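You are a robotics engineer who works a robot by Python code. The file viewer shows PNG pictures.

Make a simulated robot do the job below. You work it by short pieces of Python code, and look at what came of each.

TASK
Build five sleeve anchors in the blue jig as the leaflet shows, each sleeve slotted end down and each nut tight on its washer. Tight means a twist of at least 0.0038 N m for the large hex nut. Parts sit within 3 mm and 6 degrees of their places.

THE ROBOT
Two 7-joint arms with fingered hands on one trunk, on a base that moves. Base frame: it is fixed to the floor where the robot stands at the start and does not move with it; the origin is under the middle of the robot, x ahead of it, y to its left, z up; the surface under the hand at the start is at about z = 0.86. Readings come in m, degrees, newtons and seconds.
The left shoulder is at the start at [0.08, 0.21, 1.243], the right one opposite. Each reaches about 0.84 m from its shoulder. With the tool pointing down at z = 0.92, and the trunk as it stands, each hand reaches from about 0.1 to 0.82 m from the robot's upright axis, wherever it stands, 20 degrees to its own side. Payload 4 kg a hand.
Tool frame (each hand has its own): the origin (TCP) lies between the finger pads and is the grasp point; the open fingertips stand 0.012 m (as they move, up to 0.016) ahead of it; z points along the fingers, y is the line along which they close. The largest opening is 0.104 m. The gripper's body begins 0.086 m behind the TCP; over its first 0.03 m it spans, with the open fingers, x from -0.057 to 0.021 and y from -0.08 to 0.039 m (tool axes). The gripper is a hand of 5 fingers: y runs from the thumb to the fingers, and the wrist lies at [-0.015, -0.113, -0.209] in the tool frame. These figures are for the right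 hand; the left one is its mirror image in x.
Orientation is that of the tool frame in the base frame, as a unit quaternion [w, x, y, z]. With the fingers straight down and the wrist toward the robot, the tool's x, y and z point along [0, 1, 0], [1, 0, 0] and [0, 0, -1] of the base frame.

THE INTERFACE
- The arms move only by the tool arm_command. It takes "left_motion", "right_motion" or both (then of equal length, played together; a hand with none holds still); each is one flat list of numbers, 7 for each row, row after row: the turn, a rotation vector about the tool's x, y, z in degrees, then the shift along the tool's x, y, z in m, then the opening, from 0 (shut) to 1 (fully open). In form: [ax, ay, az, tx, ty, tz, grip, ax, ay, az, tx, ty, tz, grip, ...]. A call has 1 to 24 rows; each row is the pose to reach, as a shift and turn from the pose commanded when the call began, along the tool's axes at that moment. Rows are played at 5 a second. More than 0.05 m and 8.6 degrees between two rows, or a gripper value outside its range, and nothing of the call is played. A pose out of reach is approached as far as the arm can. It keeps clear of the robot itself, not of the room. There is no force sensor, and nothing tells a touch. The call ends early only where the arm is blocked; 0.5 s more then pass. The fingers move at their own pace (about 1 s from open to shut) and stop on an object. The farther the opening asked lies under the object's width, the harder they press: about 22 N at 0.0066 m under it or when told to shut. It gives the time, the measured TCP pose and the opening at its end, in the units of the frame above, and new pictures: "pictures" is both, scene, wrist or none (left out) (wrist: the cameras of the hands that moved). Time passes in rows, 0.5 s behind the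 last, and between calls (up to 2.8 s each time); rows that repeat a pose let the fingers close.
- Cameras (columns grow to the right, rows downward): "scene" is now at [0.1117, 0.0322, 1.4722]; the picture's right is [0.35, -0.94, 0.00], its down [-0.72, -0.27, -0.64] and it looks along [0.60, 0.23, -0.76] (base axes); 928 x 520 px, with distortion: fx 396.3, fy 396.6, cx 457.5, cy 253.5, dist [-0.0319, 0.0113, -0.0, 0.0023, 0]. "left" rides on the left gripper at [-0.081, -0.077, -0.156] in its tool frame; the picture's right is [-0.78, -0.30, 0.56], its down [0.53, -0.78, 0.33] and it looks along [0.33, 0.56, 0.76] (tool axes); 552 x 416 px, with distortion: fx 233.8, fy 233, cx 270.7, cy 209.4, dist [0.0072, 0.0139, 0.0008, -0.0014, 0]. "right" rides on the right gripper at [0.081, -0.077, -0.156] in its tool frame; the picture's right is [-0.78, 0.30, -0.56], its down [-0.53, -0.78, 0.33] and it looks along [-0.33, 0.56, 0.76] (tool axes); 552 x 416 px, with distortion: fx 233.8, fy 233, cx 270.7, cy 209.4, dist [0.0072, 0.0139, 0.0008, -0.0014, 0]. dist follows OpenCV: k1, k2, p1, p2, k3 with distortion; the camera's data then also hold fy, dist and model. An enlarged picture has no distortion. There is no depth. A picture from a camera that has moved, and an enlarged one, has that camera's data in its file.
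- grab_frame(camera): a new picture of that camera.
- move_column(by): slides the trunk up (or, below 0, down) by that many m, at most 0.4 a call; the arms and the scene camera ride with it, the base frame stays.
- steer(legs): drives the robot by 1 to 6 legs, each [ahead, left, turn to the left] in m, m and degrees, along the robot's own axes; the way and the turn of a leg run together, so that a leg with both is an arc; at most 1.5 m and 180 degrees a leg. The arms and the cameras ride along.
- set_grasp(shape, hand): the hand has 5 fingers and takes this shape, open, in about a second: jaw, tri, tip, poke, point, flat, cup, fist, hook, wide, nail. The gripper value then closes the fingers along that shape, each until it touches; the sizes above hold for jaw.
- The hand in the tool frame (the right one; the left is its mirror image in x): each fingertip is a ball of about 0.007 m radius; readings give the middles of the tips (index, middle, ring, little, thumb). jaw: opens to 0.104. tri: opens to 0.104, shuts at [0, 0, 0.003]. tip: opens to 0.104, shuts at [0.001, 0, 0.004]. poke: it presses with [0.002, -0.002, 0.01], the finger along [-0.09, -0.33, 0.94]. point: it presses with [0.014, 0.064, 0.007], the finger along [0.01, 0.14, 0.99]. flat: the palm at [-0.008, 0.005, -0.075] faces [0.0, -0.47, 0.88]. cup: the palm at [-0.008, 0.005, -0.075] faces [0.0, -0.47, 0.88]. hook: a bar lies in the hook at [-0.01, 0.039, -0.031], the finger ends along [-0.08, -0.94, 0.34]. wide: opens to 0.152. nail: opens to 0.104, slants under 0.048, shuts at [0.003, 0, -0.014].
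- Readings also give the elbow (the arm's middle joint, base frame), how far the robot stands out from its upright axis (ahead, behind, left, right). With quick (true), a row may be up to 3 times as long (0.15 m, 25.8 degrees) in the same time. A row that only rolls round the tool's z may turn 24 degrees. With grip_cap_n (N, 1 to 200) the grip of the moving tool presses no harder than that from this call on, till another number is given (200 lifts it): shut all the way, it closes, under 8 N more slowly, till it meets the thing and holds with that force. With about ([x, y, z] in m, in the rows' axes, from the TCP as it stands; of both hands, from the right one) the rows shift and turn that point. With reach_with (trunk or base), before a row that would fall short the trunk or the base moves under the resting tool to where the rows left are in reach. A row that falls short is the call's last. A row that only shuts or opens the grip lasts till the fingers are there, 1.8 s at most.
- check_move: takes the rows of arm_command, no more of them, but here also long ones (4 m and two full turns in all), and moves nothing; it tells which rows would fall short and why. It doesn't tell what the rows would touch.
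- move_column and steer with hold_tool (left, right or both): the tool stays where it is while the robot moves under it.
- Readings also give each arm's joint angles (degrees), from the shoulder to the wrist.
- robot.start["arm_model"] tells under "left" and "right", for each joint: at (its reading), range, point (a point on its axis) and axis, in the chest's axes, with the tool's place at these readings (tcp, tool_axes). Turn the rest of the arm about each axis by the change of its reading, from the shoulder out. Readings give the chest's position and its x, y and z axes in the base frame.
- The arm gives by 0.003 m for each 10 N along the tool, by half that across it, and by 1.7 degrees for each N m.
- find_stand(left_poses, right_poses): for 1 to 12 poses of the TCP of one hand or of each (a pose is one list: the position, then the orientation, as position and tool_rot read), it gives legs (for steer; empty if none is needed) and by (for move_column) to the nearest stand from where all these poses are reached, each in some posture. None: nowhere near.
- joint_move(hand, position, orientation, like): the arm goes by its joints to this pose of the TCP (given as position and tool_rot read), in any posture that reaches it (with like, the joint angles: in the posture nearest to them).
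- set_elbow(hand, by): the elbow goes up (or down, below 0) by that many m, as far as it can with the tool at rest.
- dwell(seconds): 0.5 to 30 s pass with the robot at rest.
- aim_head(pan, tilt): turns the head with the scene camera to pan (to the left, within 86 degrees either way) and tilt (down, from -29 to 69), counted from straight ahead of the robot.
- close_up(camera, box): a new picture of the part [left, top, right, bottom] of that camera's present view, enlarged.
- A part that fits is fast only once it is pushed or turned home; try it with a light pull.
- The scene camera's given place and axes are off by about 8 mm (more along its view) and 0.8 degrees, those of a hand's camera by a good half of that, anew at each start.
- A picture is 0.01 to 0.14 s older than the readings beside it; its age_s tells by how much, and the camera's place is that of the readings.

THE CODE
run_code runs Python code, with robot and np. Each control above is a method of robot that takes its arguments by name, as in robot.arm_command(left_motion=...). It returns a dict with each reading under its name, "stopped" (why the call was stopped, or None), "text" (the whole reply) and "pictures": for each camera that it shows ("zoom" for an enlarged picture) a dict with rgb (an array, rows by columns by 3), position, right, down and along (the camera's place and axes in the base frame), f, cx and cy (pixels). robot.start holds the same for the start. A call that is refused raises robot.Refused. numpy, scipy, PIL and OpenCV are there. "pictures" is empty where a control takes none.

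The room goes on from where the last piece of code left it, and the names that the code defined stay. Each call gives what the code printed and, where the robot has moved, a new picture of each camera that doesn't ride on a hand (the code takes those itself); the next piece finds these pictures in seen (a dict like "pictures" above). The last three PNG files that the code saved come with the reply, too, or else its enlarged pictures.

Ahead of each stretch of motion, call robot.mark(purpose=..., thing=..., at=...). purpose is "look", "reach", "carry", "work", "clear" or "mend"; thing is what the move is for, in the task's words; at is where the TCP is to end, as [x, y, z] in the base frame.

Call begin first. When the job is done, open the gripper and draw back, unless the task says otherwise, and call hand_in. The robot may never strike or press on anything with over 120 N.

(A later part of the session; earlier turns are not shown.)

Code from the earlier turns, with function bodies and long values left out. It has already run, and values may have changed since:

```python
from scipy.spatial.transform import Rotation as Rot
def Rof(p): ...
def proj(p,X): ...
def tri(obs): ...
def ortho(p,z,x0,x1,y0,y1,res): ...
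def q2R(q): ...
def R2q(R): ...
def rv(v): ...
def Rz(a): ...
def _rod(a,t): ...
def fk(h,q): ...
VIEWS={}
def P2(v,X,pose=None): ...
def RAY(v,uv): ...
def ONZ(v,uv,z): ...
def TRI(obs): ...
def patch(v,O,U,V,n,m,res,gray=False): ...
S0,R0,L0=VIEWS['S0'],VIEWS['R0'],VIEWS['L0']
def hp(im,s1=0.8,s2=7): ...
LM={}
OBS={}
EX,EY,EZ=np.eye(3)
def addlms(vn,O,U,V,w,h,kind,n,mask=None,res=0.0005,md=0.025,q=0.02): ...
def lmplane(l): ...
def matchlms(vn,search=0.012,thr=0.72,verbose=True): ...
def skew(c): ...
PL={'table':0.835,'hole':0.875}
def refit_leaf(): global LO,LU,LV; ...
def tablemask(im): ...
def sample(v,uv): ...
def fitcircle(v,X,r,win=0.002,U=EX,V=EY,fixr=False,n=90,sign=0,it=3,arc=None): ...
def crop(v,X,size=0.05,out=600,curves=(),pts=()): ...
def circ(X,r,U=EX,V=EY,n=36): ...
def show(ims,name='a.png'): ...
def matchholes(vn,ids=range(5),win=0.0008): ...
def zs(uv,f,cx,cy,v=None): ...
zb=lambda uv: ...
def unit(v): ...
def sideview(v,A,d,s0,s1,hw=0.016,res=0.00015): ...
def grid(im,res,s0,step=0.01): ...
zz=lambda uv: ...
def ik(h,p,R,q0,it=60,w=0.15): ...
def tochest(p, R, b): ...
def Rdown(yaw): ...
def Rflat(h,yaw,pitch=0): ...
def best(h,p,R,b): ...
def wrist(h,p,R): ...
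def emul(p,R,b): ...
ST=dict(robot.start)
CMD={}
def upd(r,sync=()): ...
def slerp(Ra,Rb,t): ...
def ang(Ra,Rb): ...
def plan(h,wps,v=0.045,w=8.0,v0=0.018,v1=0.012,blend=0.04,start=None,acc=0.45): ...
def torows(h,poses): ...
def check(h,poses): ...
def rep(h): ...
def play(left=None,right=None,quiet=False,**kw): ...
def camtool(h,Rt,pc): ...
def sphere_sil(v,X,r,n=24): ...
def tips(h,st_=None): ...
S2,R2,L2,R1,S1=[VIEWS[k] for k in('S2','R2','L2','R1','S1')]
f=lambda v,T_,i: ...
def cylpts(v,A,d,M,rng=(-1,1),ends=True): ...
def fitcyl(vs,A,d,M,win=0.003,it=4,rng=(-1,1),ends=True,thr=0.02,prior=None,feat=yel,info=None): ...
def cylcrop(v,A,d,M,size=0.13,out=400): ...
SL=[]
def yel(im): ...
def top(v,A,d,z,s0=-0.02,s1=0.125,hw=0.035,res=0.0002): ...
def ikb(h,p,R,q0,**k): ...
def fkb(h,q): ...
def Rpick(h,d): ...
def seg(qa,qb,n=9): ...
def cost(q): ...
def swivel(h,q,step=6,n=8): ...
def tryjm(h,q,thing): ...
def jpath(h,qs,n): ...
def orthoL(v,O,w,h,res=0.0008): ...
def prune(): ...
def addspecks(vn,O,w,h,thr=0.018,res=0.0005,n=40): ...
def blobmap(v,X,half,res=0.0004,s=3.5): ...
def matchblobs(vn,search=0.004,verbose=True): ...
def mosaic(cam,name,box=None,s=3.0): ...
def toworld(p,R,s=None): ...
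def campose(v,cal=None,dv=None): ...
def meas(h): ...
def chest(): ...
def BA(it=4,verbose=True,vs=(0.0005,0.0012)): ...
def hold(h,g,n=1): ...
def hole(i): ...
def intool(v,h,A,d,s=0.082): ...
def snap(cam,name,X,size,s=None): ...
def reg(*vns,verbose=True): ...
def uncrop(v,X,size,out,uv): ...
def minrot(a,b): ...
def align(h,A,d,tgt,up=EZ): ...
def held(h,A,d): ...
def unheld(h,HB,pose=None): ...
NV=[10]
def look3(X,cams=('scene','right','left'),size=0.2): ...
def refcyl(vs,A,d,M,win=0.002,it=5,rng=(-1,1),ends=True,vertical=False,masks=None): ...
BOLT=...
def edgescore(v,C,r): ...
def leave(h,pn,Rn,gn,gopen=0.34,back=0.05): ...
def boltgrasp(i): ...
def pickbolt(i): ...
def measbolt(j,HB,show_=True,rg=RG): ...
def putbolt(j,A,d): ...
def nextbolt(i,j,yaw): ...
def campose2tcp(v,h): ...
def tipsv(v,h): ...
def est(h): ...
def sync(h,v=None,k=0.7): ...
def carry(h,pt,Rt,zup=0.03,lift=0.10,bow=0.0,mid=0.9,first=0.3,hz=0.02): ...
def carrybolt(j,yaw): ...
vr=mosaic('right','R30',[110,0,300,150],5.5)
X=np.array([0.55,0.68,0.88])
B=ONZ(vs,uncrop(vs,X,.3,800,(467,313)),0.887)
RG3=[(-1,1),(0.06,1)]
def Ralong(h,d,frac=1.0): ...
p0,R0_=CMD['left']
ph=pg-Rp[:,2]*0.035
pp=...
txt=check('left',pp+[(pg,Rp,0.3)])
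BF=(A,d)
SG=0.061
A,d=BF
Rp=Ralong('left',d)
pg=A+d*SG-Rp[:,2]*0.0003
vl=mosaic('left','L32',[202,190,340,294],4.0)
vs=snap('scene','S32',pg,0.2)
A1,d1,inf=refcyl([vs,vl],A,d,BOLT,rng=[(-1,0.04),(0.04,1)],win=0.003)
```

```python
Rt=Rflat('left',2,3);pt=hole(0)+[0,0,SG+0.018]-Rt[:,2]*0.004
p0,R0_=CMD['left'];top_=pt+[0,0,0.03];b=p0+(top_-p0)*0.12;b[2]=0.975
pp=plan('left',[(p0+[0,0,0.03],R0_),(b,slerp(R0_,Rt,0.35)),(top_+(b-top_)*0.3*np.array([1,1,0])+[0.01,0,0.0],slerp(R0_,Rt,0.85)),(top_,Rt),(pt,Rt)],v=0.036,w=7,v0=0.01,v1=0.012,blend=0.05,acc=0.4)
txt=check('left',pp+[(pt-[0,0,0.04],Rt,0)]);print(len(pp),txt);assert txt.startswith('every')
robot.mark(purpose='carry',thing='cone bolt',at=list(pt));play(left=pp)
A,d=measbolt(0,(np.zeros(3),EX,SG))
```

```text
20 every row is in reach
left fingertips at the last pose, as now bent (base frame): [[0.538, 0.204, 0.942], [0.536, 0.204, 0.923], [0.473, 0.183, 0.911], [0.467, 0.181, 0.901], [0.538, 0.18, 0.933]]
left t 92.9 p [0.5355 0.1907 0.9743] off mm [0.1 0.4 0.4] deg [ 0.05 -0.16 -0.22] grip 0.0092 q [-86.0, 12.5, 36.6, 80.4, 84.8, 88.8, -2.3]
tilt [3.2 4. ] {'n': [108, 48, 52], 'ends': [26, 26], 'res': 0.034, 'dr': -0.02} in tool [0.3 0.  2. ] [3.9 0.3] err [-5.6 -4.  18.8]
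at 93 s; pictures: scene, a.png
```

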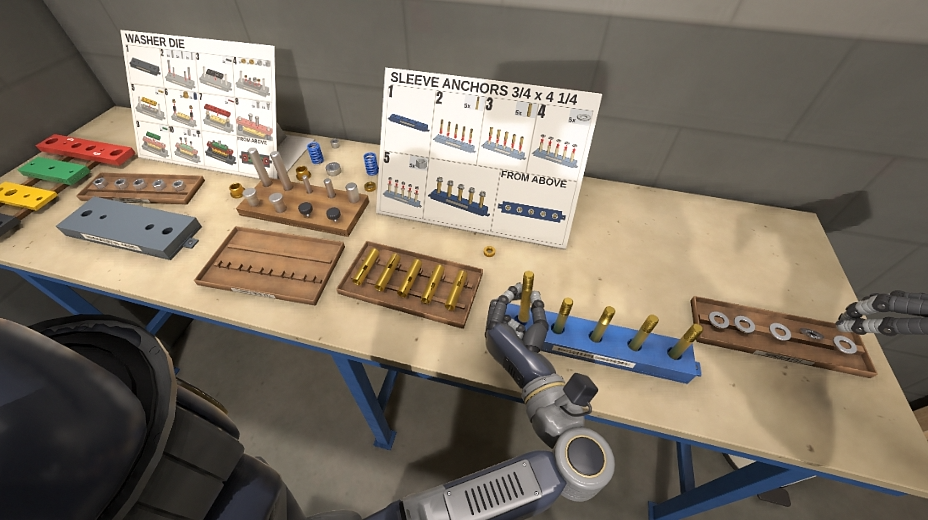

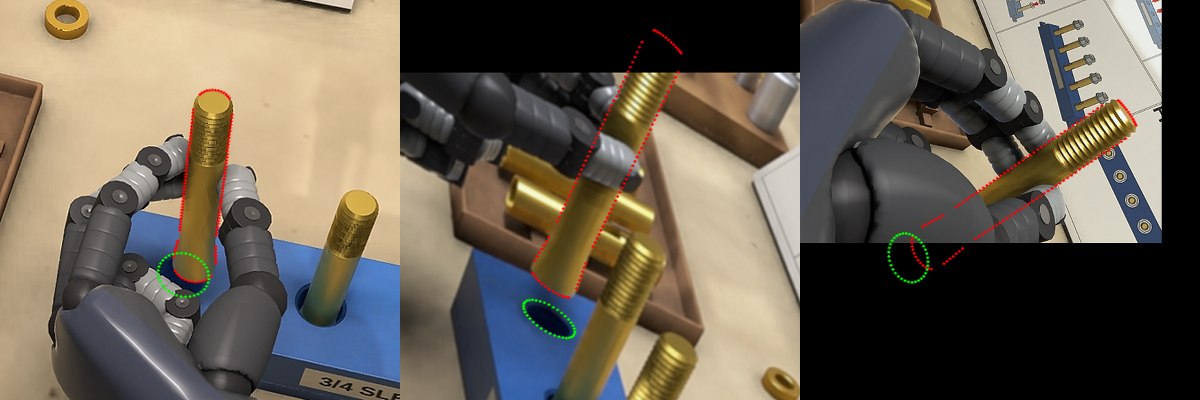

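```python
def look3(X,cams=('scene','right','left'),size=0.2):
    out=[];NV[0]+=1
    for c in cams:
        n=f'{c[0].upper()}{NV[0]}'
        if c=='left': out.append(mosaic('left',n,[140,0,340,300],2.76))
        elif c=='right': out.append(mosaic('right',n,[140,0,278,200],4.0))
        else: out.append(snap('scene',n,X,0.30,4.2))
    reg(*[v['name'] for v in out],verbose=False);return out
NV[0]=40;HD=0.0235
A,d=putbolt(0,A,d)
```

```text
tilt [-0.1 -1.9] {'n': [100, 72, 53], 'ends': [25, 36], 'res': 0.031, 'dr': -0.01} in tool [ 0.6 -0.2  1.8] [2.3 0.1] err [-0.1  2.2  3.7]
left t 94.9 p [0.537  0.1889 0.9335] off mm [-0.6 -1.6 -0.3] deg [-0.01 -0.08 -0.01] grip 0.0092 q [-83.9, 12.9, 36.2, 69.3, 80.6, 89.0, 8.6]
tilt [-0.2 -0.2] {'n': [71, 36, 53], 'ends': [0, 26], 'res': 0.02, 'dr': -0.01} in tool [0.7 0.1 2.4] [ 2.1 -0.1] err [ -0.6  -0.1 -22.3]
at 95 s; pictures: scene, a.png
```

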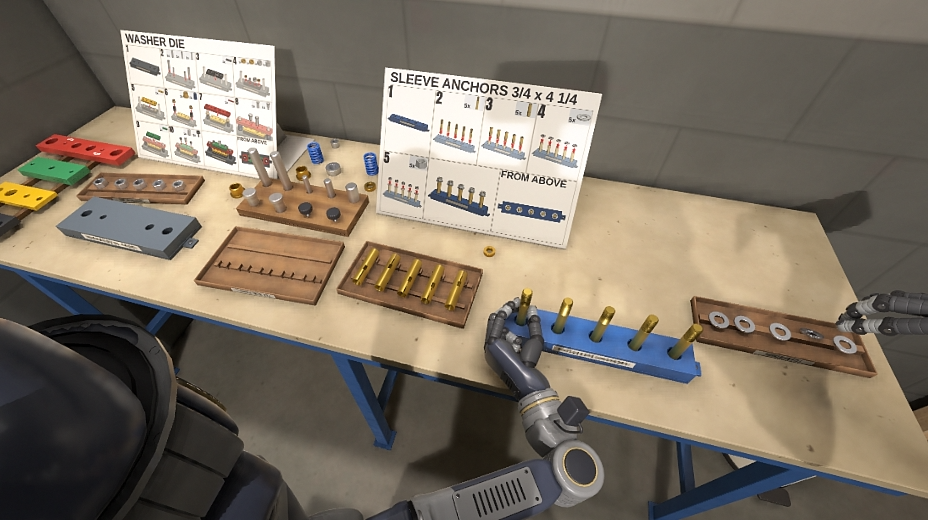

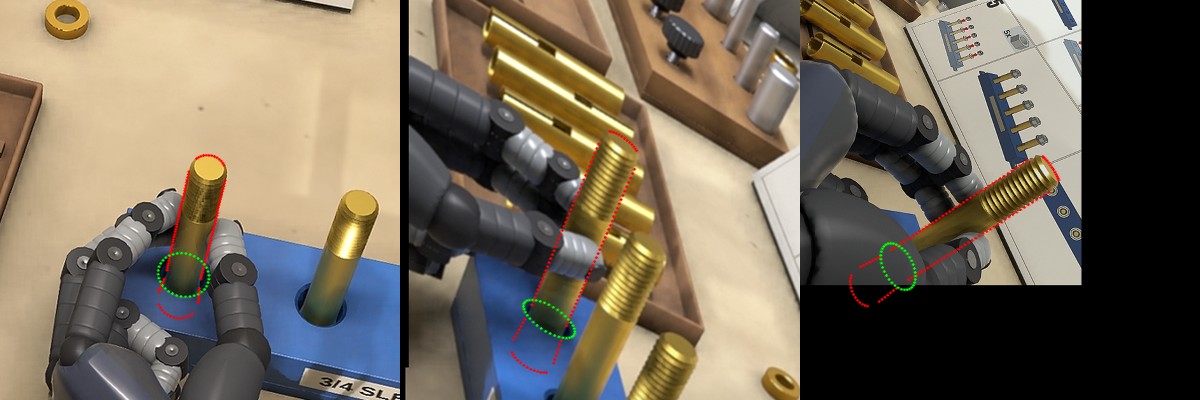

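```python
S30=VIEWS['S30']
def mkslv(L,r=0.00948): return dict(L=L,prof=[(s,r) for s in np.arange(0.003,L-0.002,0.002)],ends=[(0.0,r-0.0002,-1),(L,r-0.0002,1)])
for L in(0.079,0.080,0.081):
    A,d,inf=fitcyl([S0,S2,L2,L0,S30],*SL[4],mkslv(L),it=5);print(L,inf);A,d,inf=refcyl([S0,S2,L2,L0,S30],A,d,mkslv(L));print(A,d,inf)
SLV=mkslv(0.080)
for i in range(5):
    A,d,inf=fitcyl([S0,S2,L2,L0,S30],*SL[i],SLV,win=0.005,it=6);A,d,inf=refcyl([S0,S2,L2,L0,S30],A,d,SLV);SL[i]=(A,d);print(A,d,inf)
A,d=SL[4];U=unit(np.cross(d,EZ));V=np.cross(d,U)
print([fitcircle(v,A,0.0082,win=0.0006,U=U,V=V,sign=1)[1] for v in(S30,L0,L2)])
show([[crop(v,SL[i][0]+SL[i][1]*0.04,0.095,350,[cylpts(v,*SL[i],SLV)[0]]) for i in(0,1,4)] for v in(S30,L2)])
```

```text
0.079 {'n': [82, 90, 62, 61, 93], 'ends': [45, 44], 'res': np.float64(0.068), 'dr': np.float64(-0.29), 'dL': np.float64(0.71)}
[0.5297 0.3171 0.8779] [0.9979 0.0618 0.0216] {'n': [84, 91, 71, 74, 96], 'ends': [61, 57], 'res': 0.023, 'dr': 0.01}
0.08 {'n': [84, 91, 62, 52, 95], 'ends': [46, 33], 'res': np.float64(0.073), 'dr': np.float64(-0.29), 'dL': np.float64(0.84)}
[0.5292 0.317  0.8786] [0.998  0.0631 0.0029] {'n': [89, 91, 78, 75, 100], 'ends': [60, 60], 'res': 0.017, 'dr': 0.01}
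0.081 {'n': [85, 94, 63, 59, 95], 'ends': [45, 47], 'res': np.float64(0.07), 'dr': np.float64(-0.29), 'dL': np.float64(-0.03)}
[0.5289 0.317  0.8792] [ 0.9978  0.0645 -0.0146] {'n': [89, 95, 74, 77, 101], 'ends': [61, 56], 'res': 0.023, 'dr': 0.0}
[0.5169 0.5006 0.8789] [ 0.9979  0.0641 -0.0006] {'n': [75, 85, 78, 73, 94], 'ends': [56, 53], 'res': 0.015, 'dr': 0.01}
[0.52   0.4547 0.8787] [0.998  0.0631 0.0028] {'n': [88, 95, 84, 85, 97], 'ends': [59, 51], 'res': 0.019, 'dr': 0.02}
[0.5231 0.4088 0.8786] [0.998  0.0633 0.0023] {'n': [85, 93, 84, 74, 87], 'ends': [54, 58], 'res': 0.016, 'dr': 0.01}
[0.5262 0.3629 0.8787] [0.998  0.0629 0.002 ] {'n': [88, 89, 95, 81, 90], 'ends': [61, 57], 'res': 0.016, 'dr': 0.01}
[0.5292 0.317  0.8786] [0.998  0.0631 0.0029] {'n': [89, 91, 78, 75, 100], 'ends': [60, 60], 'res': 0.017, 'dr': 0.01}
[np.float64(0.008135634482961165), np.float64(0.00803994206708712), np.float64(0.008089338851381526)]
at 95 s; pictures: a.png
```

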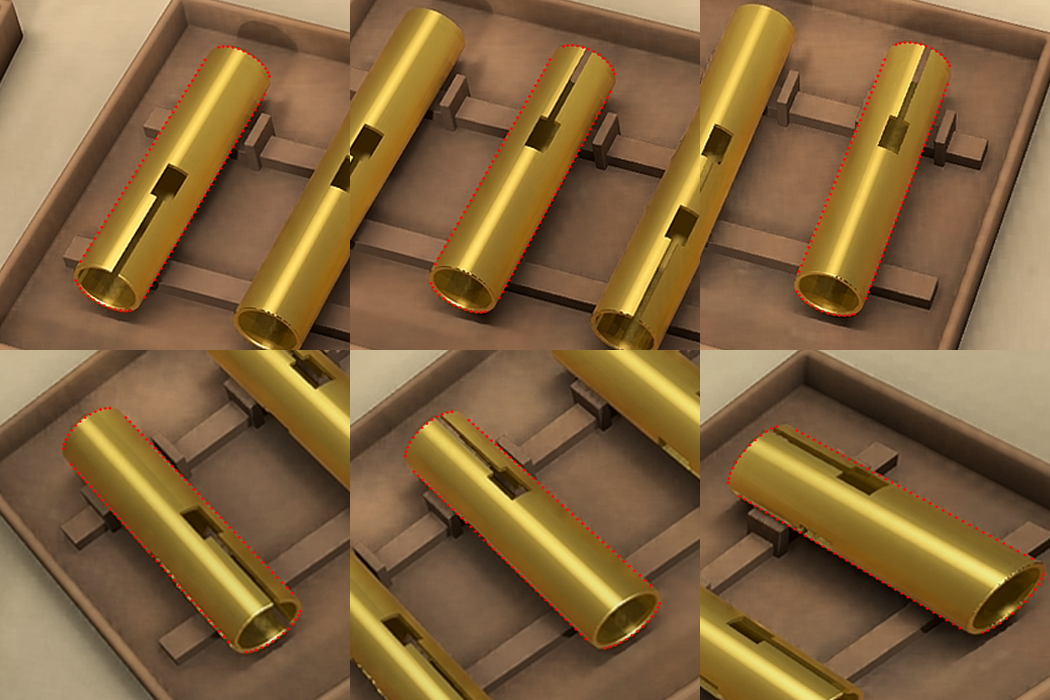

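```python
REV=[False,True,False,False,True];SS=0.037
def sleeve(i):
    """slotted end, direction to the plain end, grip distance from the slotted end"""
    A,d=SL[i];d=unit([d[0],d[1],0]);A=A.copy();A[2]=0.8787
    return (A+d*0.080,-d,0.080-SS) if REV[i] else (A,d,SS)
def slvgrasp(i):
    A,d,s=sleeve(i);return A+d*s+[0,0,0.0003],Rpick('left',d)
def leave(h,pn,Rn,gn,gopen=0.33,back=0.07,Rmid=None):
    p0,R0_=CMD[h];z=R0_[:,2].copy();z[2]=0;z=unit(z);a=p0-z*back+[0,0,0.015];b=a+(pn-a)*0.2;b[2]=1.045;b[0]=min(b[0],a[0]+0.01)
    c=pn+(a-pn)*0.2;c[2]=max(1.01,pn[2]+0.08)
    Rb,Rc=(slerp(R0_,Rn,0.2),slerp(R0_,Rn,0.85)) if Rmid is None else (slerp(R0_,Rmid,0.5),slerp(Rmid,Rn,0.6))
    return hold(h,gopen)+plan(h,[(a,R0_,gopen),(b,Rb,gopen),(c,Rc,gn),(pn+[0,0,0.03],Rn,gn),(pn,Rn,gn)],v=0.048,w=8.2,v0=0.015,v1=0.015,blend=0.03,acc=0.6,start=(p0,R0_,gopen))
def tosleeve(i,what,**k):
    pg,Rp=slvgrasp(i);sync('left')
    pp=leave('left',pg+[0,0,0.028],Rp,0.27,**k);txt=check('left',pp+[(pg,Rp,0.27)]);assert txt.startswith('every'),txt
    robot.mark(purpose='clear',thing=what,at=list(CMD['left'][0]));play(left=pp[:1],quiet=True)
    robot.mark(purpose='reach',thing='sleeve',at=list(pg));play(left=pp[1:])
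    NV[0]+=1;vl=mosaic('left',f'L{NV[0]}',[200,190,380,326],3.0)
    return vl
vl=tosleeve(0,'cone bolt')
vs=mosaic('scene','S50',[490,250,720,380],6);vr=mosaic('right','R50',[150,20,240,200],6);reg('S50','R50',verbose=False)
BT=[]
for j in range(5):
    A,d,inf=refcyl([vs,vr],hole(j)-[0,0,0.0263],EZ,BOLT,rng=(0.03,1),win=0.0025);BT.append(A+d*0.1075);print(j,((A-hole(j))*1000).round(1),np.degrees(d[:2]).round(2),inf)
show([crop(vl,slvgrasp(0)[0],0.12,500,[cylpts(vl,*SL[0],SLV)[0]]),crop(vs,hole(2)+[0,0,0.04],0.34,500)])
```

```text
left t 100.1 p [0.5547 0.5026 0.9059] off mm [ 0.9 -0.3 -1.1] deg [-0.11 -0.   -0.24] grip 0.029 q [-26.3, 40.2, 49.5, 82.5, 115.4, 91.6, -118.8]
0 [  1.4   0.2 -24.5] [-1.18 -0.14] {'n': [86, 32], 'ends': [0, 13], 'res': 0.041, 'dr': -0.01}
1 [ -0.3  -0.5 -26.2] [ 0.22 -0.12] {'n': [87, 68], 'ends': [0, 15], 'res': 0.041, 'dr': -0.01}
2 [ -0.3  -0.5 -26. ] [-0.02 -0.07] {'n': [87, 86], 'ends': [0, 25], 'res': 0.034, 'dr': -0.01}
3 [  0.1  -0.6 -26.2] [ 0.01 -0.05] {'n': [87, 87], 'ends': [0, 26], 'res': 0.037, 'dr': -0.01}
4 [ -0.4  -0.3 -26.4] [0.06 0.06] {'n': [84, 87], 'ends': [0, 26], 'res': 0.031, 'dr': -0.01}
at 100 s; pictures: scene, a.png
```

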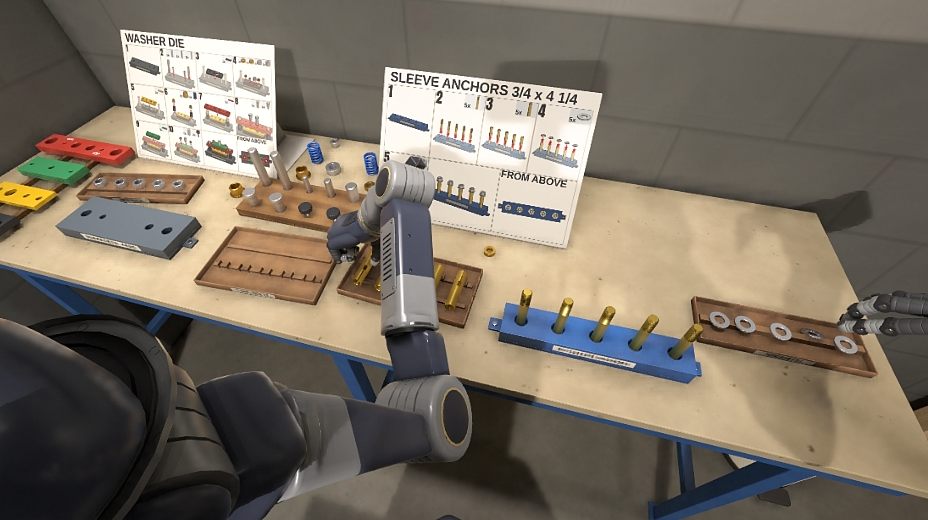

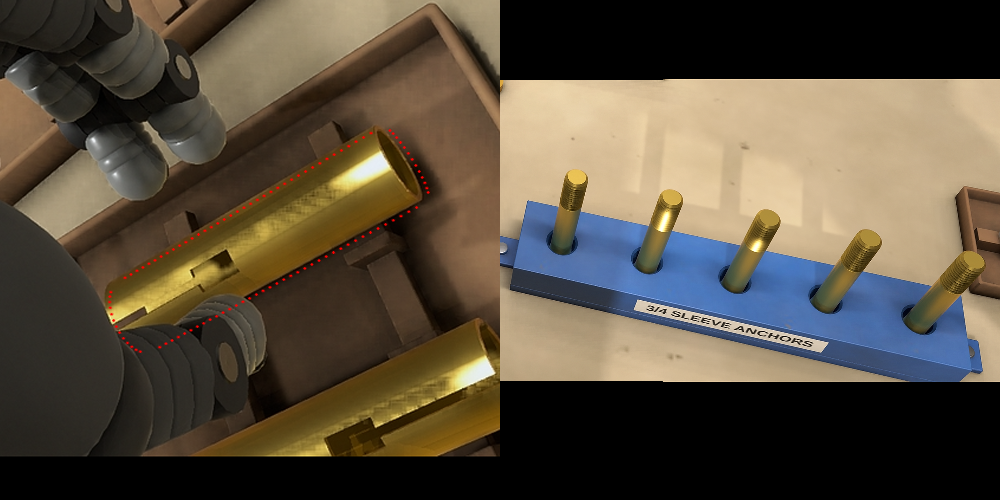

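```python
vl=mosaic('left','L51',[130,0,552,416],3.0);reg('L51')
print([ (k,LM[k]['X'].round(2).tolist()) for (vn,k) in OBS if vn=='L51' and LM[k]['kind']=='table'])
print(tipsv(vl,'left')[1],CMD['left'][0])
show([crop(vl,SL[i][0]+SL[i][1]*0.04,0.12,500,[cylpts(vl,*SL[i],SLV)[0]]) for i in(0,1)])
```

```text
scene [ 5.9 -0.3 -4.6] [ 0.55 -0.47 -0.7 ] sd [0.4 0.4 0.4]
left [ 0.1 -5.8 10.3] [0.26 0.29 0.01] sd [0.3 0.3 0.3]
right [ 3.5  1.  -5.1] [ 0.2  -0.68 -0.19] sd [0.3 0.4 0.4]
{'table': (0.8606, 0.0003), 'hole': (0.8947, 0.0003)} {0: ([-0.4, -0.0], -0.01), 1: ([0.0, 0.0], 0.0)}
L51 10 med mm 0.1 dv [ 0.72 -0.68  0.05] [ 0.001  0.014 -0.002]
[('table64', [0.7, 0.47, 0.86]), ('table78', [0.7, 0.51, 0.86]), ('t1003', [0.36, 0.96, 0.86]), ('t1004', [0.55, 0.92, 0.86]), ('t1006', [0.55, 0.98, 0.86]), ('t1007', [0.57, 0.79, 0.86]), ('t1009', [0.59, 0.83, 0.86]), ('t1010', [0.37, 1.0, 0.86]), ('t1012', [0.56, 0.91, 0.86]), ('t1015', [0.37, 0.97, 0.86])]
[0.5543 0.5017 0.9062] [0.5538 0.5029 0.907 ]
at 100 s; pictures: a.png
```

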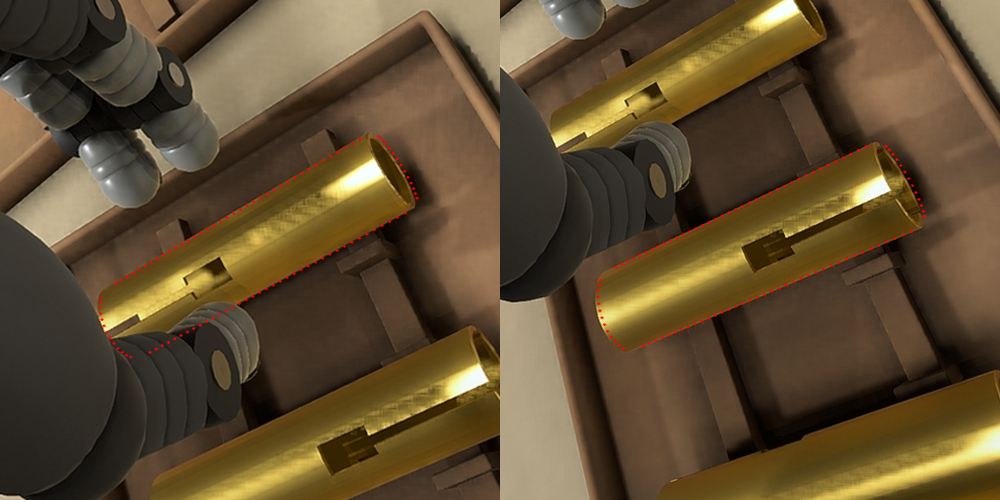

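```python
def picksleeve(i,vl=None):
    pg,Rp=slvgrasp(i);sync('left',vl)
    robot.mark(purpose='reach',thing='sleeve',at=list(pg))
    play(left=plan('left',[(pg,Rp)],v=0.012,v0=0.01,v1=0.005)+[(pg,Rp,0.0)],grip_cap_n=14);print(ST['left_fingertips'][:2],ST['left_fingertips'][4])
    NV[0]+=1;v=mosaic('left',f'L{NV[0]}',[200,190,338,294],4.0);return v
v=picksleeve(0,vl)
show([crop(v,slvgrasp(0)[0],0.11,600,[cylpts(v,*SL[0],SLV)[0]])])
```

```text
left t 102.1 p [0.5525 0.5035 0.8793] off mm [-1.3  0.6  0.3] deg [-0.11 -0.12 -0.24] grip 0.0138 q [-26.7, 37.6, 50.8, 80.5, 117.0, 88.9, -115.9]
[[-0.0092, 0.0137, 0.0037], [0.0084, 0.0143, 0.0042]] [0.0001, -0.0144, 0.0027]
at 102 s; pictures: scene, a.png
```

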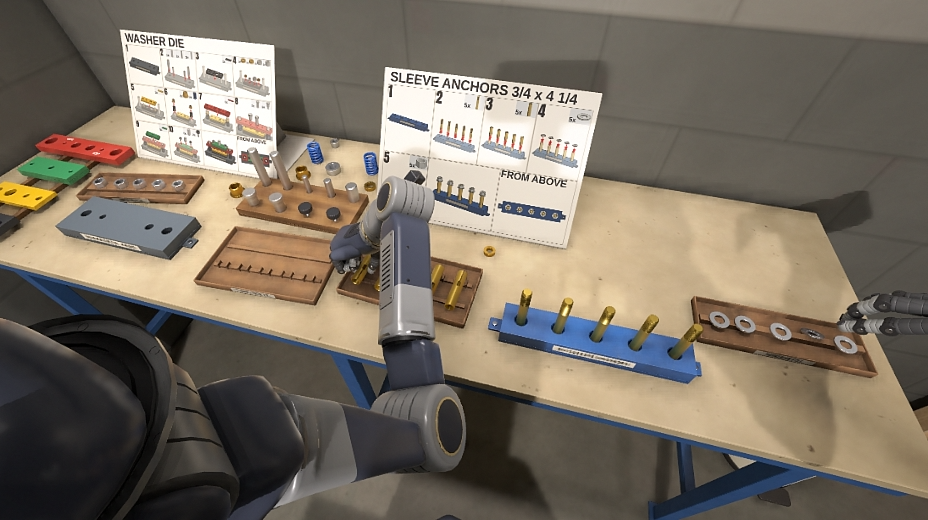

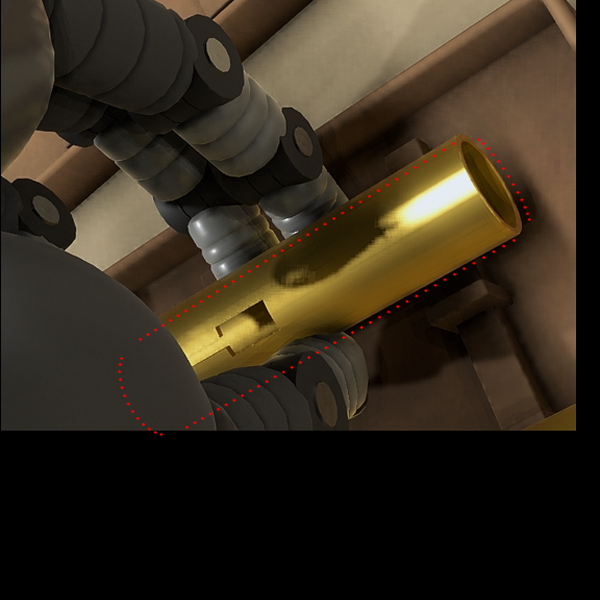

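```python
def fitbolt(V,j,win=0.002,rg=(0.03,1)):
    A,d,inf=refcyl(V,hole(j)-[0,0,0.0263]+[-0.0002,-0.0004,0],EZ,BOLT,rng=rg,win=win);return A+d*0.1075,d,inf
def carrysleeve(i,j,yaw,**k):
    s=sleeve(i)[2];Rt=Rflat('left',yaw,0);pt=BT[j]+[0,0,s+0.014]-Rt[:,2]*0.001
    robot.mark(purpose='carry',thing='sleeve',at=list(pt))
    pp=carry('left',pt,Rt,zup=0.022,hz=0.0,**k);txt=check('left',pp+[(pt-[0,0,0.085],Rt,0)]);assert txt.startswith('every'),txt
    play(left=pp);return (np.array([s,0,0.001]),np.array([-1.,0,0]))
def meassleeve(j,HB,first=False,rg=None):
    V=look3(hole(j)+[0,0,0.11]);sync('left',V[2]);A,d=unheld('left',HB,CMD['left']);rg=rg or [(-1,1),(-1,1),(0.02,1)]
    if first: A,d,inf=fitcyl(V,A,d,SLV,rng=rg,win=0.004)
    A,d,inf=refcyl(V,A,d,SLV,rng=rg,win=0.003);t=intool(V[2],'left',A,d,HB[0][0])
    print('tilt',np.degrees(d[:2]).round(1),inf,'in tool',(t[0]*1000).round(1),np.degrees(t[1][1:]).round(1),'err',((A-BT[j])*1000).round(1))
    show([crop(v,A+d*0.02,0.15,400,[cylpts(v,A,d,SLV)[0],circ(BT[j],0.0066)]) for v in V])
    return A,d,V
BT[0]=hole(0)+[-0.0005,-0.0001,0.0812]
HB=carrysleeve(0,0,3,mid=0.8,first=0.25)
A,d,V=meassleeve(0,HB,True)
print(fitbolt(V[:2],0),BT[0])
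```

```text
left t 105.7 p [0.539  0.1921 1.0277] off mm [1.3 2.1 0.8] deg [-0.08 -0.16  0.32] grip 0.0138 q [-78.1, 14.5, 27.9, 85.8, 83.1, 90.3, -8.3]
tilt [-1.1  2.7] {'n': [91, 26, 59], 'ends': [6, 26], 'res': 0.018, 'dr': 0.0} in tool [ 0.3  0.4 -2.3] [ 2.6 -0.8] err [-2.   1.  14.8]
(array([0.5399, 0.1905, 0.976 ]), array([0.0044, 0.0133, 0.9999]), {'n': [25, 45], 'ends': [0, 8], 'res': 0.018, 'dr': 0.01}) [0.5387 0.1901 0.9759]
at 106 s; pictures: scene, a.png
```

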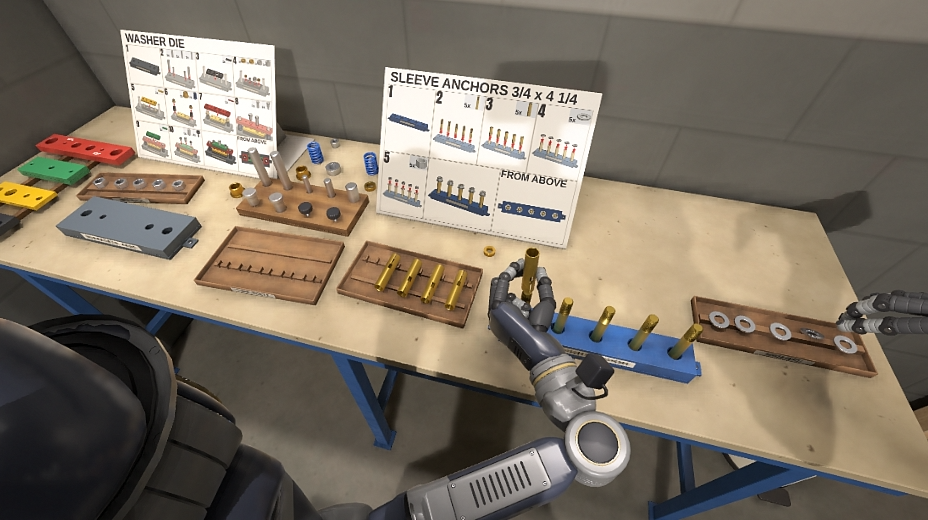

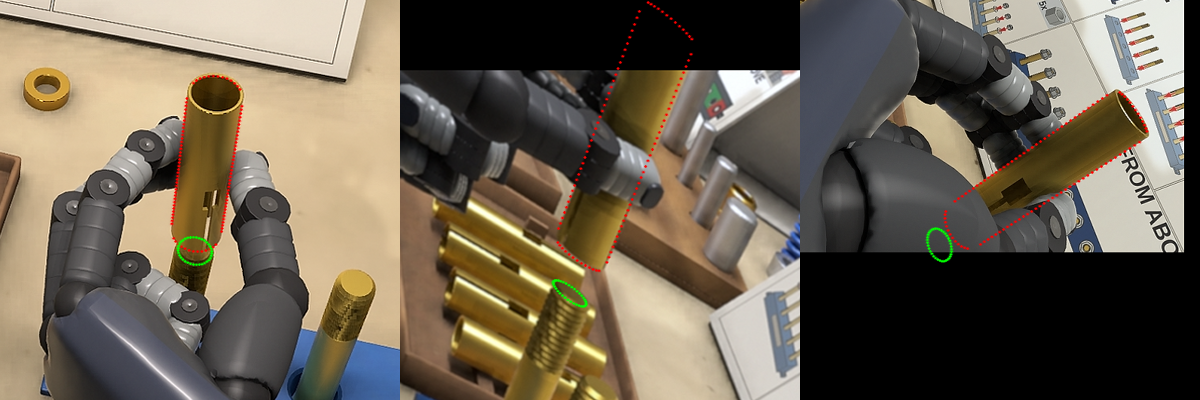

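```python
S50=VIEWS['S50']
for j in range(5):
    A1,d1,inf=refcyl([S50],hole(j)-[0,0,0.0263]+[-0.0002,-0.0004,0],EZ,BOLT,rng=(0.03,1),win=0.002,vertical=True)
    X=ONZ(S50,P2(S50,A1+d1*0.1075),PL['hole']+0.0812);print(j,((X-hole(j))*1000).round(2),((BT[j]-hole(j))*1000).round(2));BT[j]=X if j==0 else (X+BT[j])/2
def nearsleeve(j,A,d):
    HB=held('left',A,d);pt,R=align('left',A,d,BT[j]+[0,0,0.004])
    robot.mark(purpose='carry',thing='sleeve',at=list(pt-[0,0,0.08]))
    play(left=plan('left',[(pt,R)],v=0.008,w=3,v0=0.008,v1=0.006),quiet=True)
    return meassleeve(j,HB)
A,d,V=nearsleeve(0,A,d)
show([crop(v,BT[0]+[0,0,0.005],0.06,500,[cylpts(v,A,d,SLV)[0],circ(BT[0],0.0066)]) for v in V[:2]],'b.png')
```

```text
0 [ 0.61  0.11 81.2 ] [-0.44 -0.09 81.21]
1 [ 0.05 -0.67 81.2 ] [ 0.35 -0.6  81.16]
2 [-0.18 -0.62 81.2 ] [-0.1  -0.47 81.4 ]
3 [ 0.23 -0.68 81.2 ] [ 0.39 -0.52 81.21]
4 [-0.36 -0.15 81.2 ] [ 0.03  0.02 81.01]
tilt [1.2 0.1] {'n': [92, 43, 59], 'ends': [6, 30], 'res': 0.018, 'dr': 0.01} in tool [ 0.   0.6 -2. ] [2.8 0.3] err [ 0.1 -0.2  4. ]
at 107 s; pictures: scene, a.png, b.png
```

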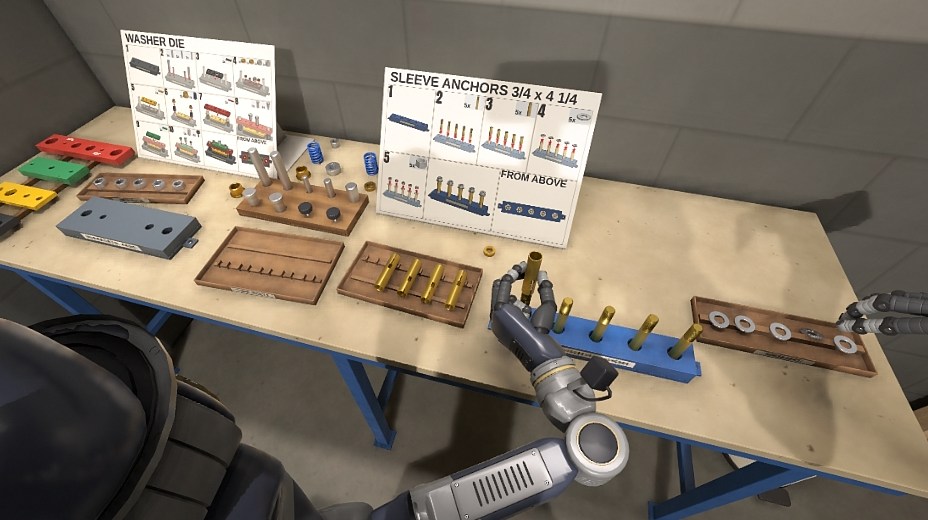

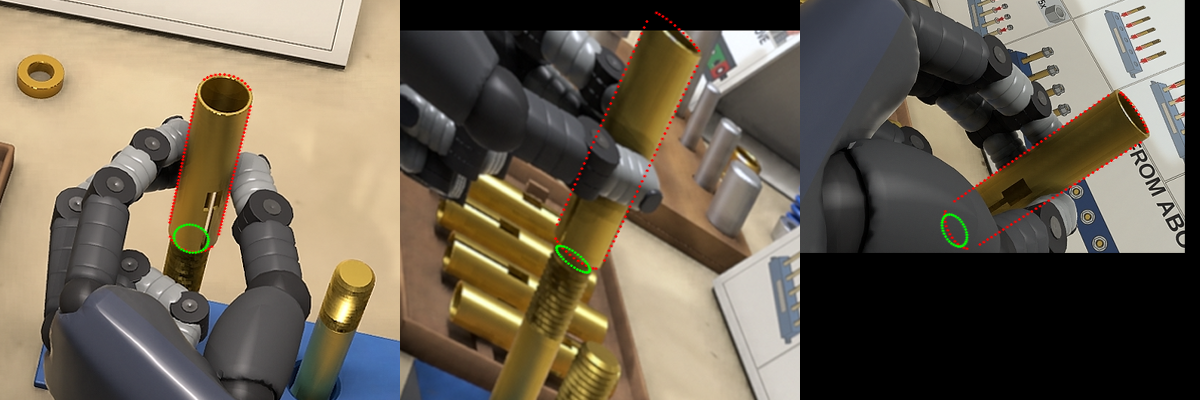

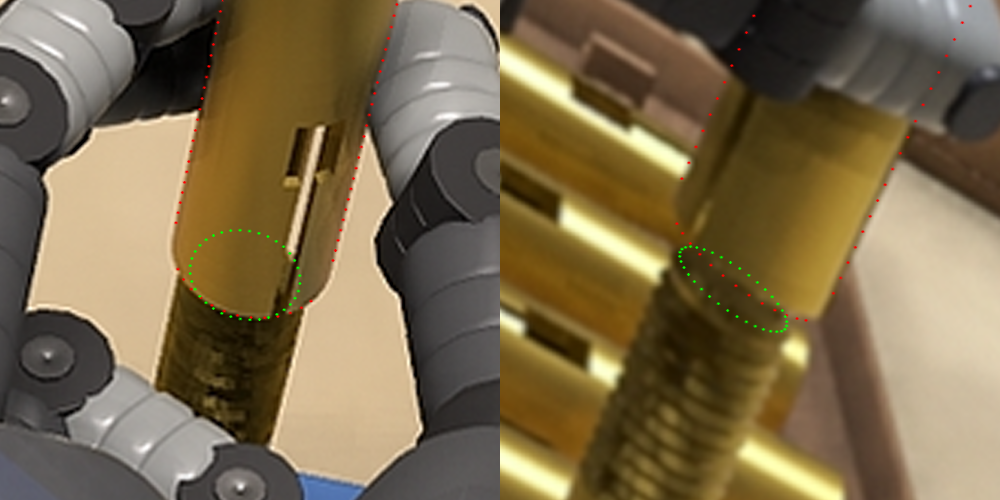

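```python
HB=held('left',A,d);pt,R=align('left',A,d,BT[0]+[0,0,-0.010])
play(left=plan('left',[(pt,R)],v=0.004,v0=0.004,v1=0.004))
keep=CMD['left'];A,d,V=meassleeve(0,HB);CMD['left']=keep
```

```text
left t 107.9 p [0.5415 0.1902 1.0015] off mm [-0.3  0.4 -1.7] deg [-0.16  0.08 -0.  ] grip 0.0139 q [-77.3, 13.9, 27.8, 80.2, 81.7, 90.2, -4.5]
tilt [ 0.4 -0.5] {'n': [89, 44, 60], 'ends': [3, 39], 'res': 0.029, 'dr': 0.01} in tool [ 0.3  0.4 -2.1] [2.2 0.4] err [ -0.4   0.5 -10.9]
at 108 s; pictures: scene, a.png
```

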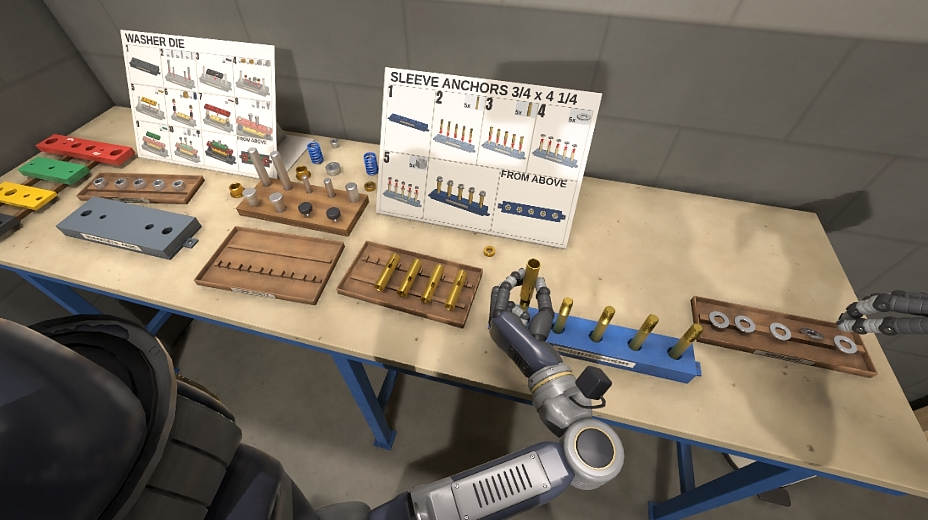

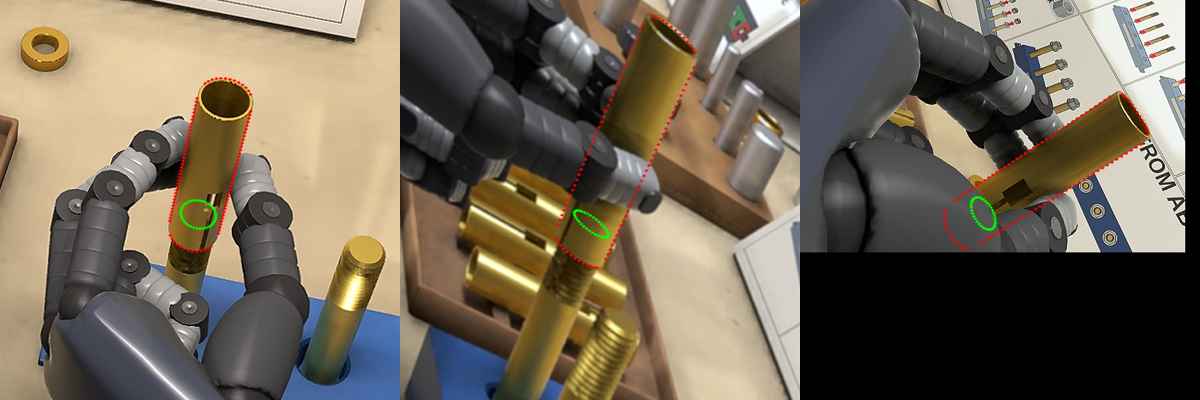

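```python
p0,R0_=CMD['left'];pt=p0.copy();pt[2]=0.936
robot.mark(purpose='carry',thing='sleeve',at=list(pt))
play(left=plan('left',[(pt,R0_)],v=0.015,v0=0.008,v1=0.007))
keep=CMD['left'];A,d,V=meassleeve(0,HB);CMD['left']=keep
def midrot(Ra,Rb):
    """half way by the turn that keeps the back of the hand up"""
    r=Rot.from_matrix(Rb@Ra.T).as_rotvec();a=np.linalg.norm(r);c=[Rot.from_rotvec(r/a*x/2).as_matrix()@Ra for x in(a,a-2*np.pi)]
    return max(c,key=lambda R:R[0,1])
pg,Rp=slvgrasp(1);Rm=midrot(CMD['left'][1],Rp);print(Rm.round(2))
pp=leave('left',pg+[0,0,0.028],Rp,0.27,Rmid=Rm);print(len(pp),check('left',pp+[(pg,Rp,0.27)]))
```

```text
left t 109.5 p [0.5411 0.1895 0.9357] off mm [-0.7 -0.3 -0.3] deg [-0.16  0.08 -0.  ] grip 0.0136 q [-76.1, 13.9, 27.7, 67.5, 81.8, 90.8, 8.2]
tilt [-0.6 -1.3] {'n': [88, 29, 59], 'ends': [5, 33], 'res': 0.019, 'dr': 0.0} in tool [ 0.7  0.1 -2.4] [ 1.4 -0.5] err [ -0.1   0.3 -78.1]
[[ 0.47  0.69  0.55]
 [ 0.75  0.02 -0.66]
 [-0.47  0.72 -0.51]]
26 left hand would fall short: row 20, 21, 22, 23, 24 (row 20: joint 1, 2 at its end (1 is at the shoulder); short by 0.01 m and 4.0 degrees; another posture of the arm reaches the last pose; with reach_with the robot looks for a place from which the rows are in reach)
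left fingertips at the last pose, as now bent (base frame): [[0.55, 0.444, 0.875], [0.568, 0.445, 0.875], [0.582, 0.464, 0.943], [0.594, 0.464, 0.947], [0.557, 0.471, 0.875]]
at 110 s; pictures: scene, a.png
```

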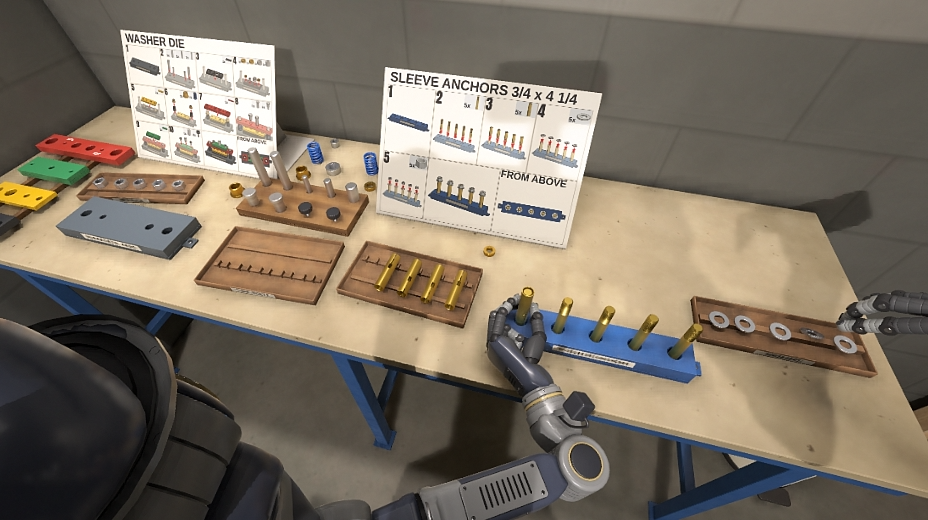

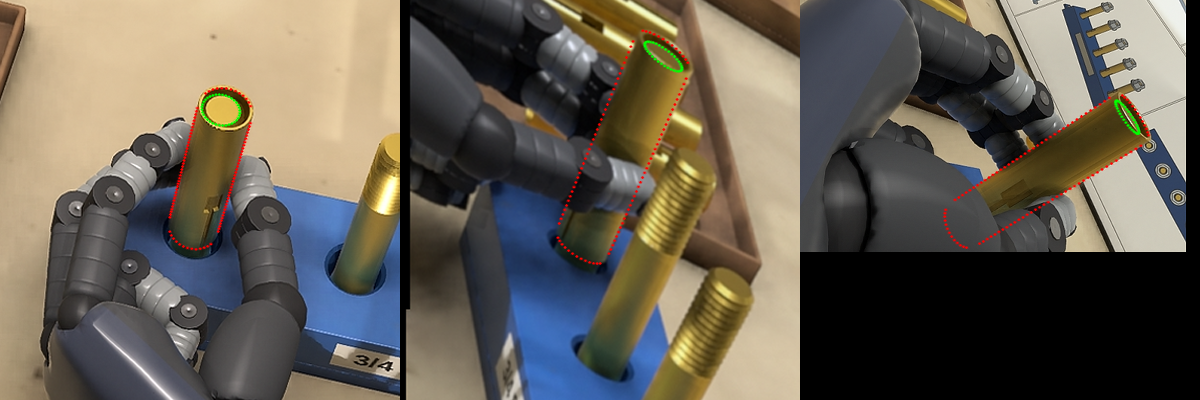

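```python
def simq(h,pp,q0=None):
    q=np.array(ST[h+'_joint angles'] if q0 is None else q0);out=[]
    for p,R,g in pp:
        q,e,m=ikb(h,p,R,q,it=7,w=0.03);out.append(q)
    return np.array(out)
for s in([44,76,-98,40,-54,81,75],[30,45,-30,55,-110,100,80],[20,45,20,55,-150,110,80]):
    q,e,m=ikb('left',pg,Rp,s,it=6);print(q.round(),e)
def leave2(h,pn,Rn,gn,Rmid,pmid,gopen=0.33,back=0.07):
    p0,R0_=CMD[h];z=R0_[:,2].copy();z[2]=0;z=unit(z);a=p0-z*back+[0,0,0.015];b=a+(pmid-a)*0.35;b[2]=1.03
    return hold(h,gopen)+plan(h,[(a,R0_,gopen),(b,slerp(R0_,Rmid,0.25),gopen),(pmid,Rmid,gn),(pn+[0,0,0.03],Rn,gn),(pn,Rn,gn)],v=0.048,w=8.3,v0=0.015,v1=0.015,blend=0.04,acc=0.6,start=(p0,R0_,gopen))
for yw,tl in((0,0),(30,0),(0,-30),(30,-30),(60,-20)):
  for pm in([0.58,0.40,1.0],[0.63,0.36,1.0],[0.6,0.5,1.02]):
    Rm=Rdown(yw)@rv([tl,0,0]);pp=leave2('left',pg+[0,0,0.028],Rp,0.27,Rm,np.array(pm))
    print(yw,tl,pm,len(pp),check('left',pp+[(pg,Rp,0.27)]).split('\n')[0][:110])
```

```text
[  58.   76. -102.   58.  -57.   73.   84.] 2.9817573486376436e-10
[  44.   46.  -32.   58. -120.  105.   85.] 6.407429251485905e-10
[  21.   44.   14.   58. -154.  115.   73.] 0.004367323961918524
0 0 [0.58, 0.4, 1.0] 29 left hand would fall short: row 10, 11, 12, 13, 14, 15, 16, 17, 18, 19, 20, 21, 22, 23, 24 (row 10: joint 5 at
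0 0 [0.63, 0.36, 1.0] 29 left hand would fall short: row 10, 11, 12, 13, 14, 15, 16, 17, 18, 19, 20, 21, 22, 23, 24 (row 10: joint 5 at
0 0 [0.6, 0.5, 1.02] 29 left hand would fall short: row 9, 10, 11, 12, 13, 14, 15, 16, 17, 18, 19, 20, 21, 22, 23, 24 (row 9: joint 2,
30 0 [0.58, 0.4, 1.0] 31 left hand would fall short: row 13, 14, 15, 16, 17, 18, 19, 20, 21, 22, 23, 24 (row 13: joint 5, 7 at its end 
30 0 [0.63, 0.36, 1.0] 31 left hand would fall short: row 14, 15, 16, 17, 18, 19, 20, 21, 22, 23, 24 (row 14: joint 5, 7 at its end (1 i
30 0 [0.6, 0.5, 1.02] 31 left hand would fall short: row 12, 13, 14, 15, 16, 17, 18, 19, 20, 21, 22, 23, 24 (row 12: joint 5, 7 at its 
0 -30 [0.58, 0.4, 1.0] 28 left hand would fall short: row 13, 14, 15, 16, 17, 18, 19, 20, 21, 22, 23, 24 (row 13: joint 2, 5 at its end 
0 -30 [0.63, 0.36, 1.0] 28 left hand would fall short: row 13, 14, 15, 16, 17, 18, 19, 20, 21, 22, 23, 24 (row 13: joint 1, 5 at its end 
0 -30 [0.6, 0.5, 1.02] 28 left hand would fall short: row 12, 13, 14, 15, 16, 17, 18, 19, 20, 21, 22, 23, 24 (row 12: joint 2, 5 at its 
30 -30 [0.58, 0.4, 1.0] 30 left hand would fall short: row 13, 14, 15, 16, 17, 18, 19, 20, 21, 22, 23, 24 (row 13: joint 5, 7 at its end 
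30 -30 [0.63, 0.36, 1.0] 30 left hand would fall short: row 13, 14, 15, 16, 17, 18, 19, 20, 21, 22, 23, 24 (row 13: joint 5, 7 at its end 
30 -30 [0.6, 0.5, 1.02] 30 left hand would fall short: row 12, 13, 14, 15, 16, 17, 18, 19, 20, 21, 22, 23, 24 (row 12: joint 5, 7 at its 
60 -20 [0.58, 0.4, 1.0] 33 left hand would fall short: row 14, 15, 16, 17, 18, 19, 20, 21, 22, 23, 24 (row 14: joint 5, 7 at its end (1 i
60 -20 [0.63, 0.36, 1.0] 33 left hand would fall short: row 14, 15, 16, 17, 18, 19, 20, 21, 22, 23, 24 (row 14: joint 5, 7 at its end (1 i
60 -20 [0.6, 0.5, 1.02] 33 left hand would fall short: row 14, 15, 16, 17, 18, 19, 20, 21, 22, 23, 24 (row 14: joint 5, 7 at its end (1 i
at 110 s; pictures: scene
```

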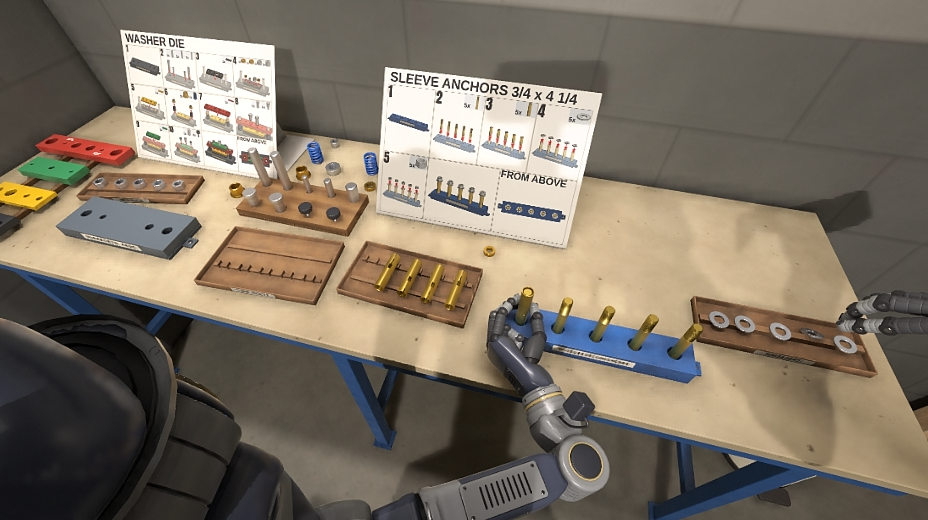

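```python
vl=tosleeve(2,'sleeve')
vs=snap('scene','S60',hole(0)+[0,0,0.04],0.2);vr=snap('right','R60',hole(0)+[0,0,0.04],0.2);reg('S60','R60',verbose=False)
def seated(V,j):
    A,d,inf=refcyl(V,BT[j]-[0,0,0.092],EZ,SLV,rng=(0.018,1),win=0.004);print('sleeve',j,'top below bolt top',round((BT[j][2]-(A+d*0.08)[2])*1000,1),((A+d*0.08-hole(j))*1000).round(1),np.degrees(d[:2]).round(1),inf);return A,d
A,d=seated([vs,vr],0)
show([crop(v,hole(0)+[0,0,0.04],0.13,450,[cylpts(v,A,d,SLV)[0],circ(BT[0],0.0066)]) for v in(vs,vr)]+[crop(vl,slvgrasp(2)[0],0.12,450,[cylpts(vl,*SL[2],SLV)[0]])])
```

```text
left t 114.5 p [0.5588 0.4086 0.9085] off mm [-1.2 -2.6  1.5] deg [ 0.12 -0.11 -0.08] grip 0.0264 q [-41.0, 43.2, 54.2, 81.0, 108.4, 95.9, -109.3]
sleeve 0 top below bolt top 10.0 [-0.5  0.1 71.2] [-1.  0.] {'n': [55, 28], 'ends': [0, 6], 'res': 0.01, 'dr': 0.01}
at 114 s; pictures: scene, a.png
```

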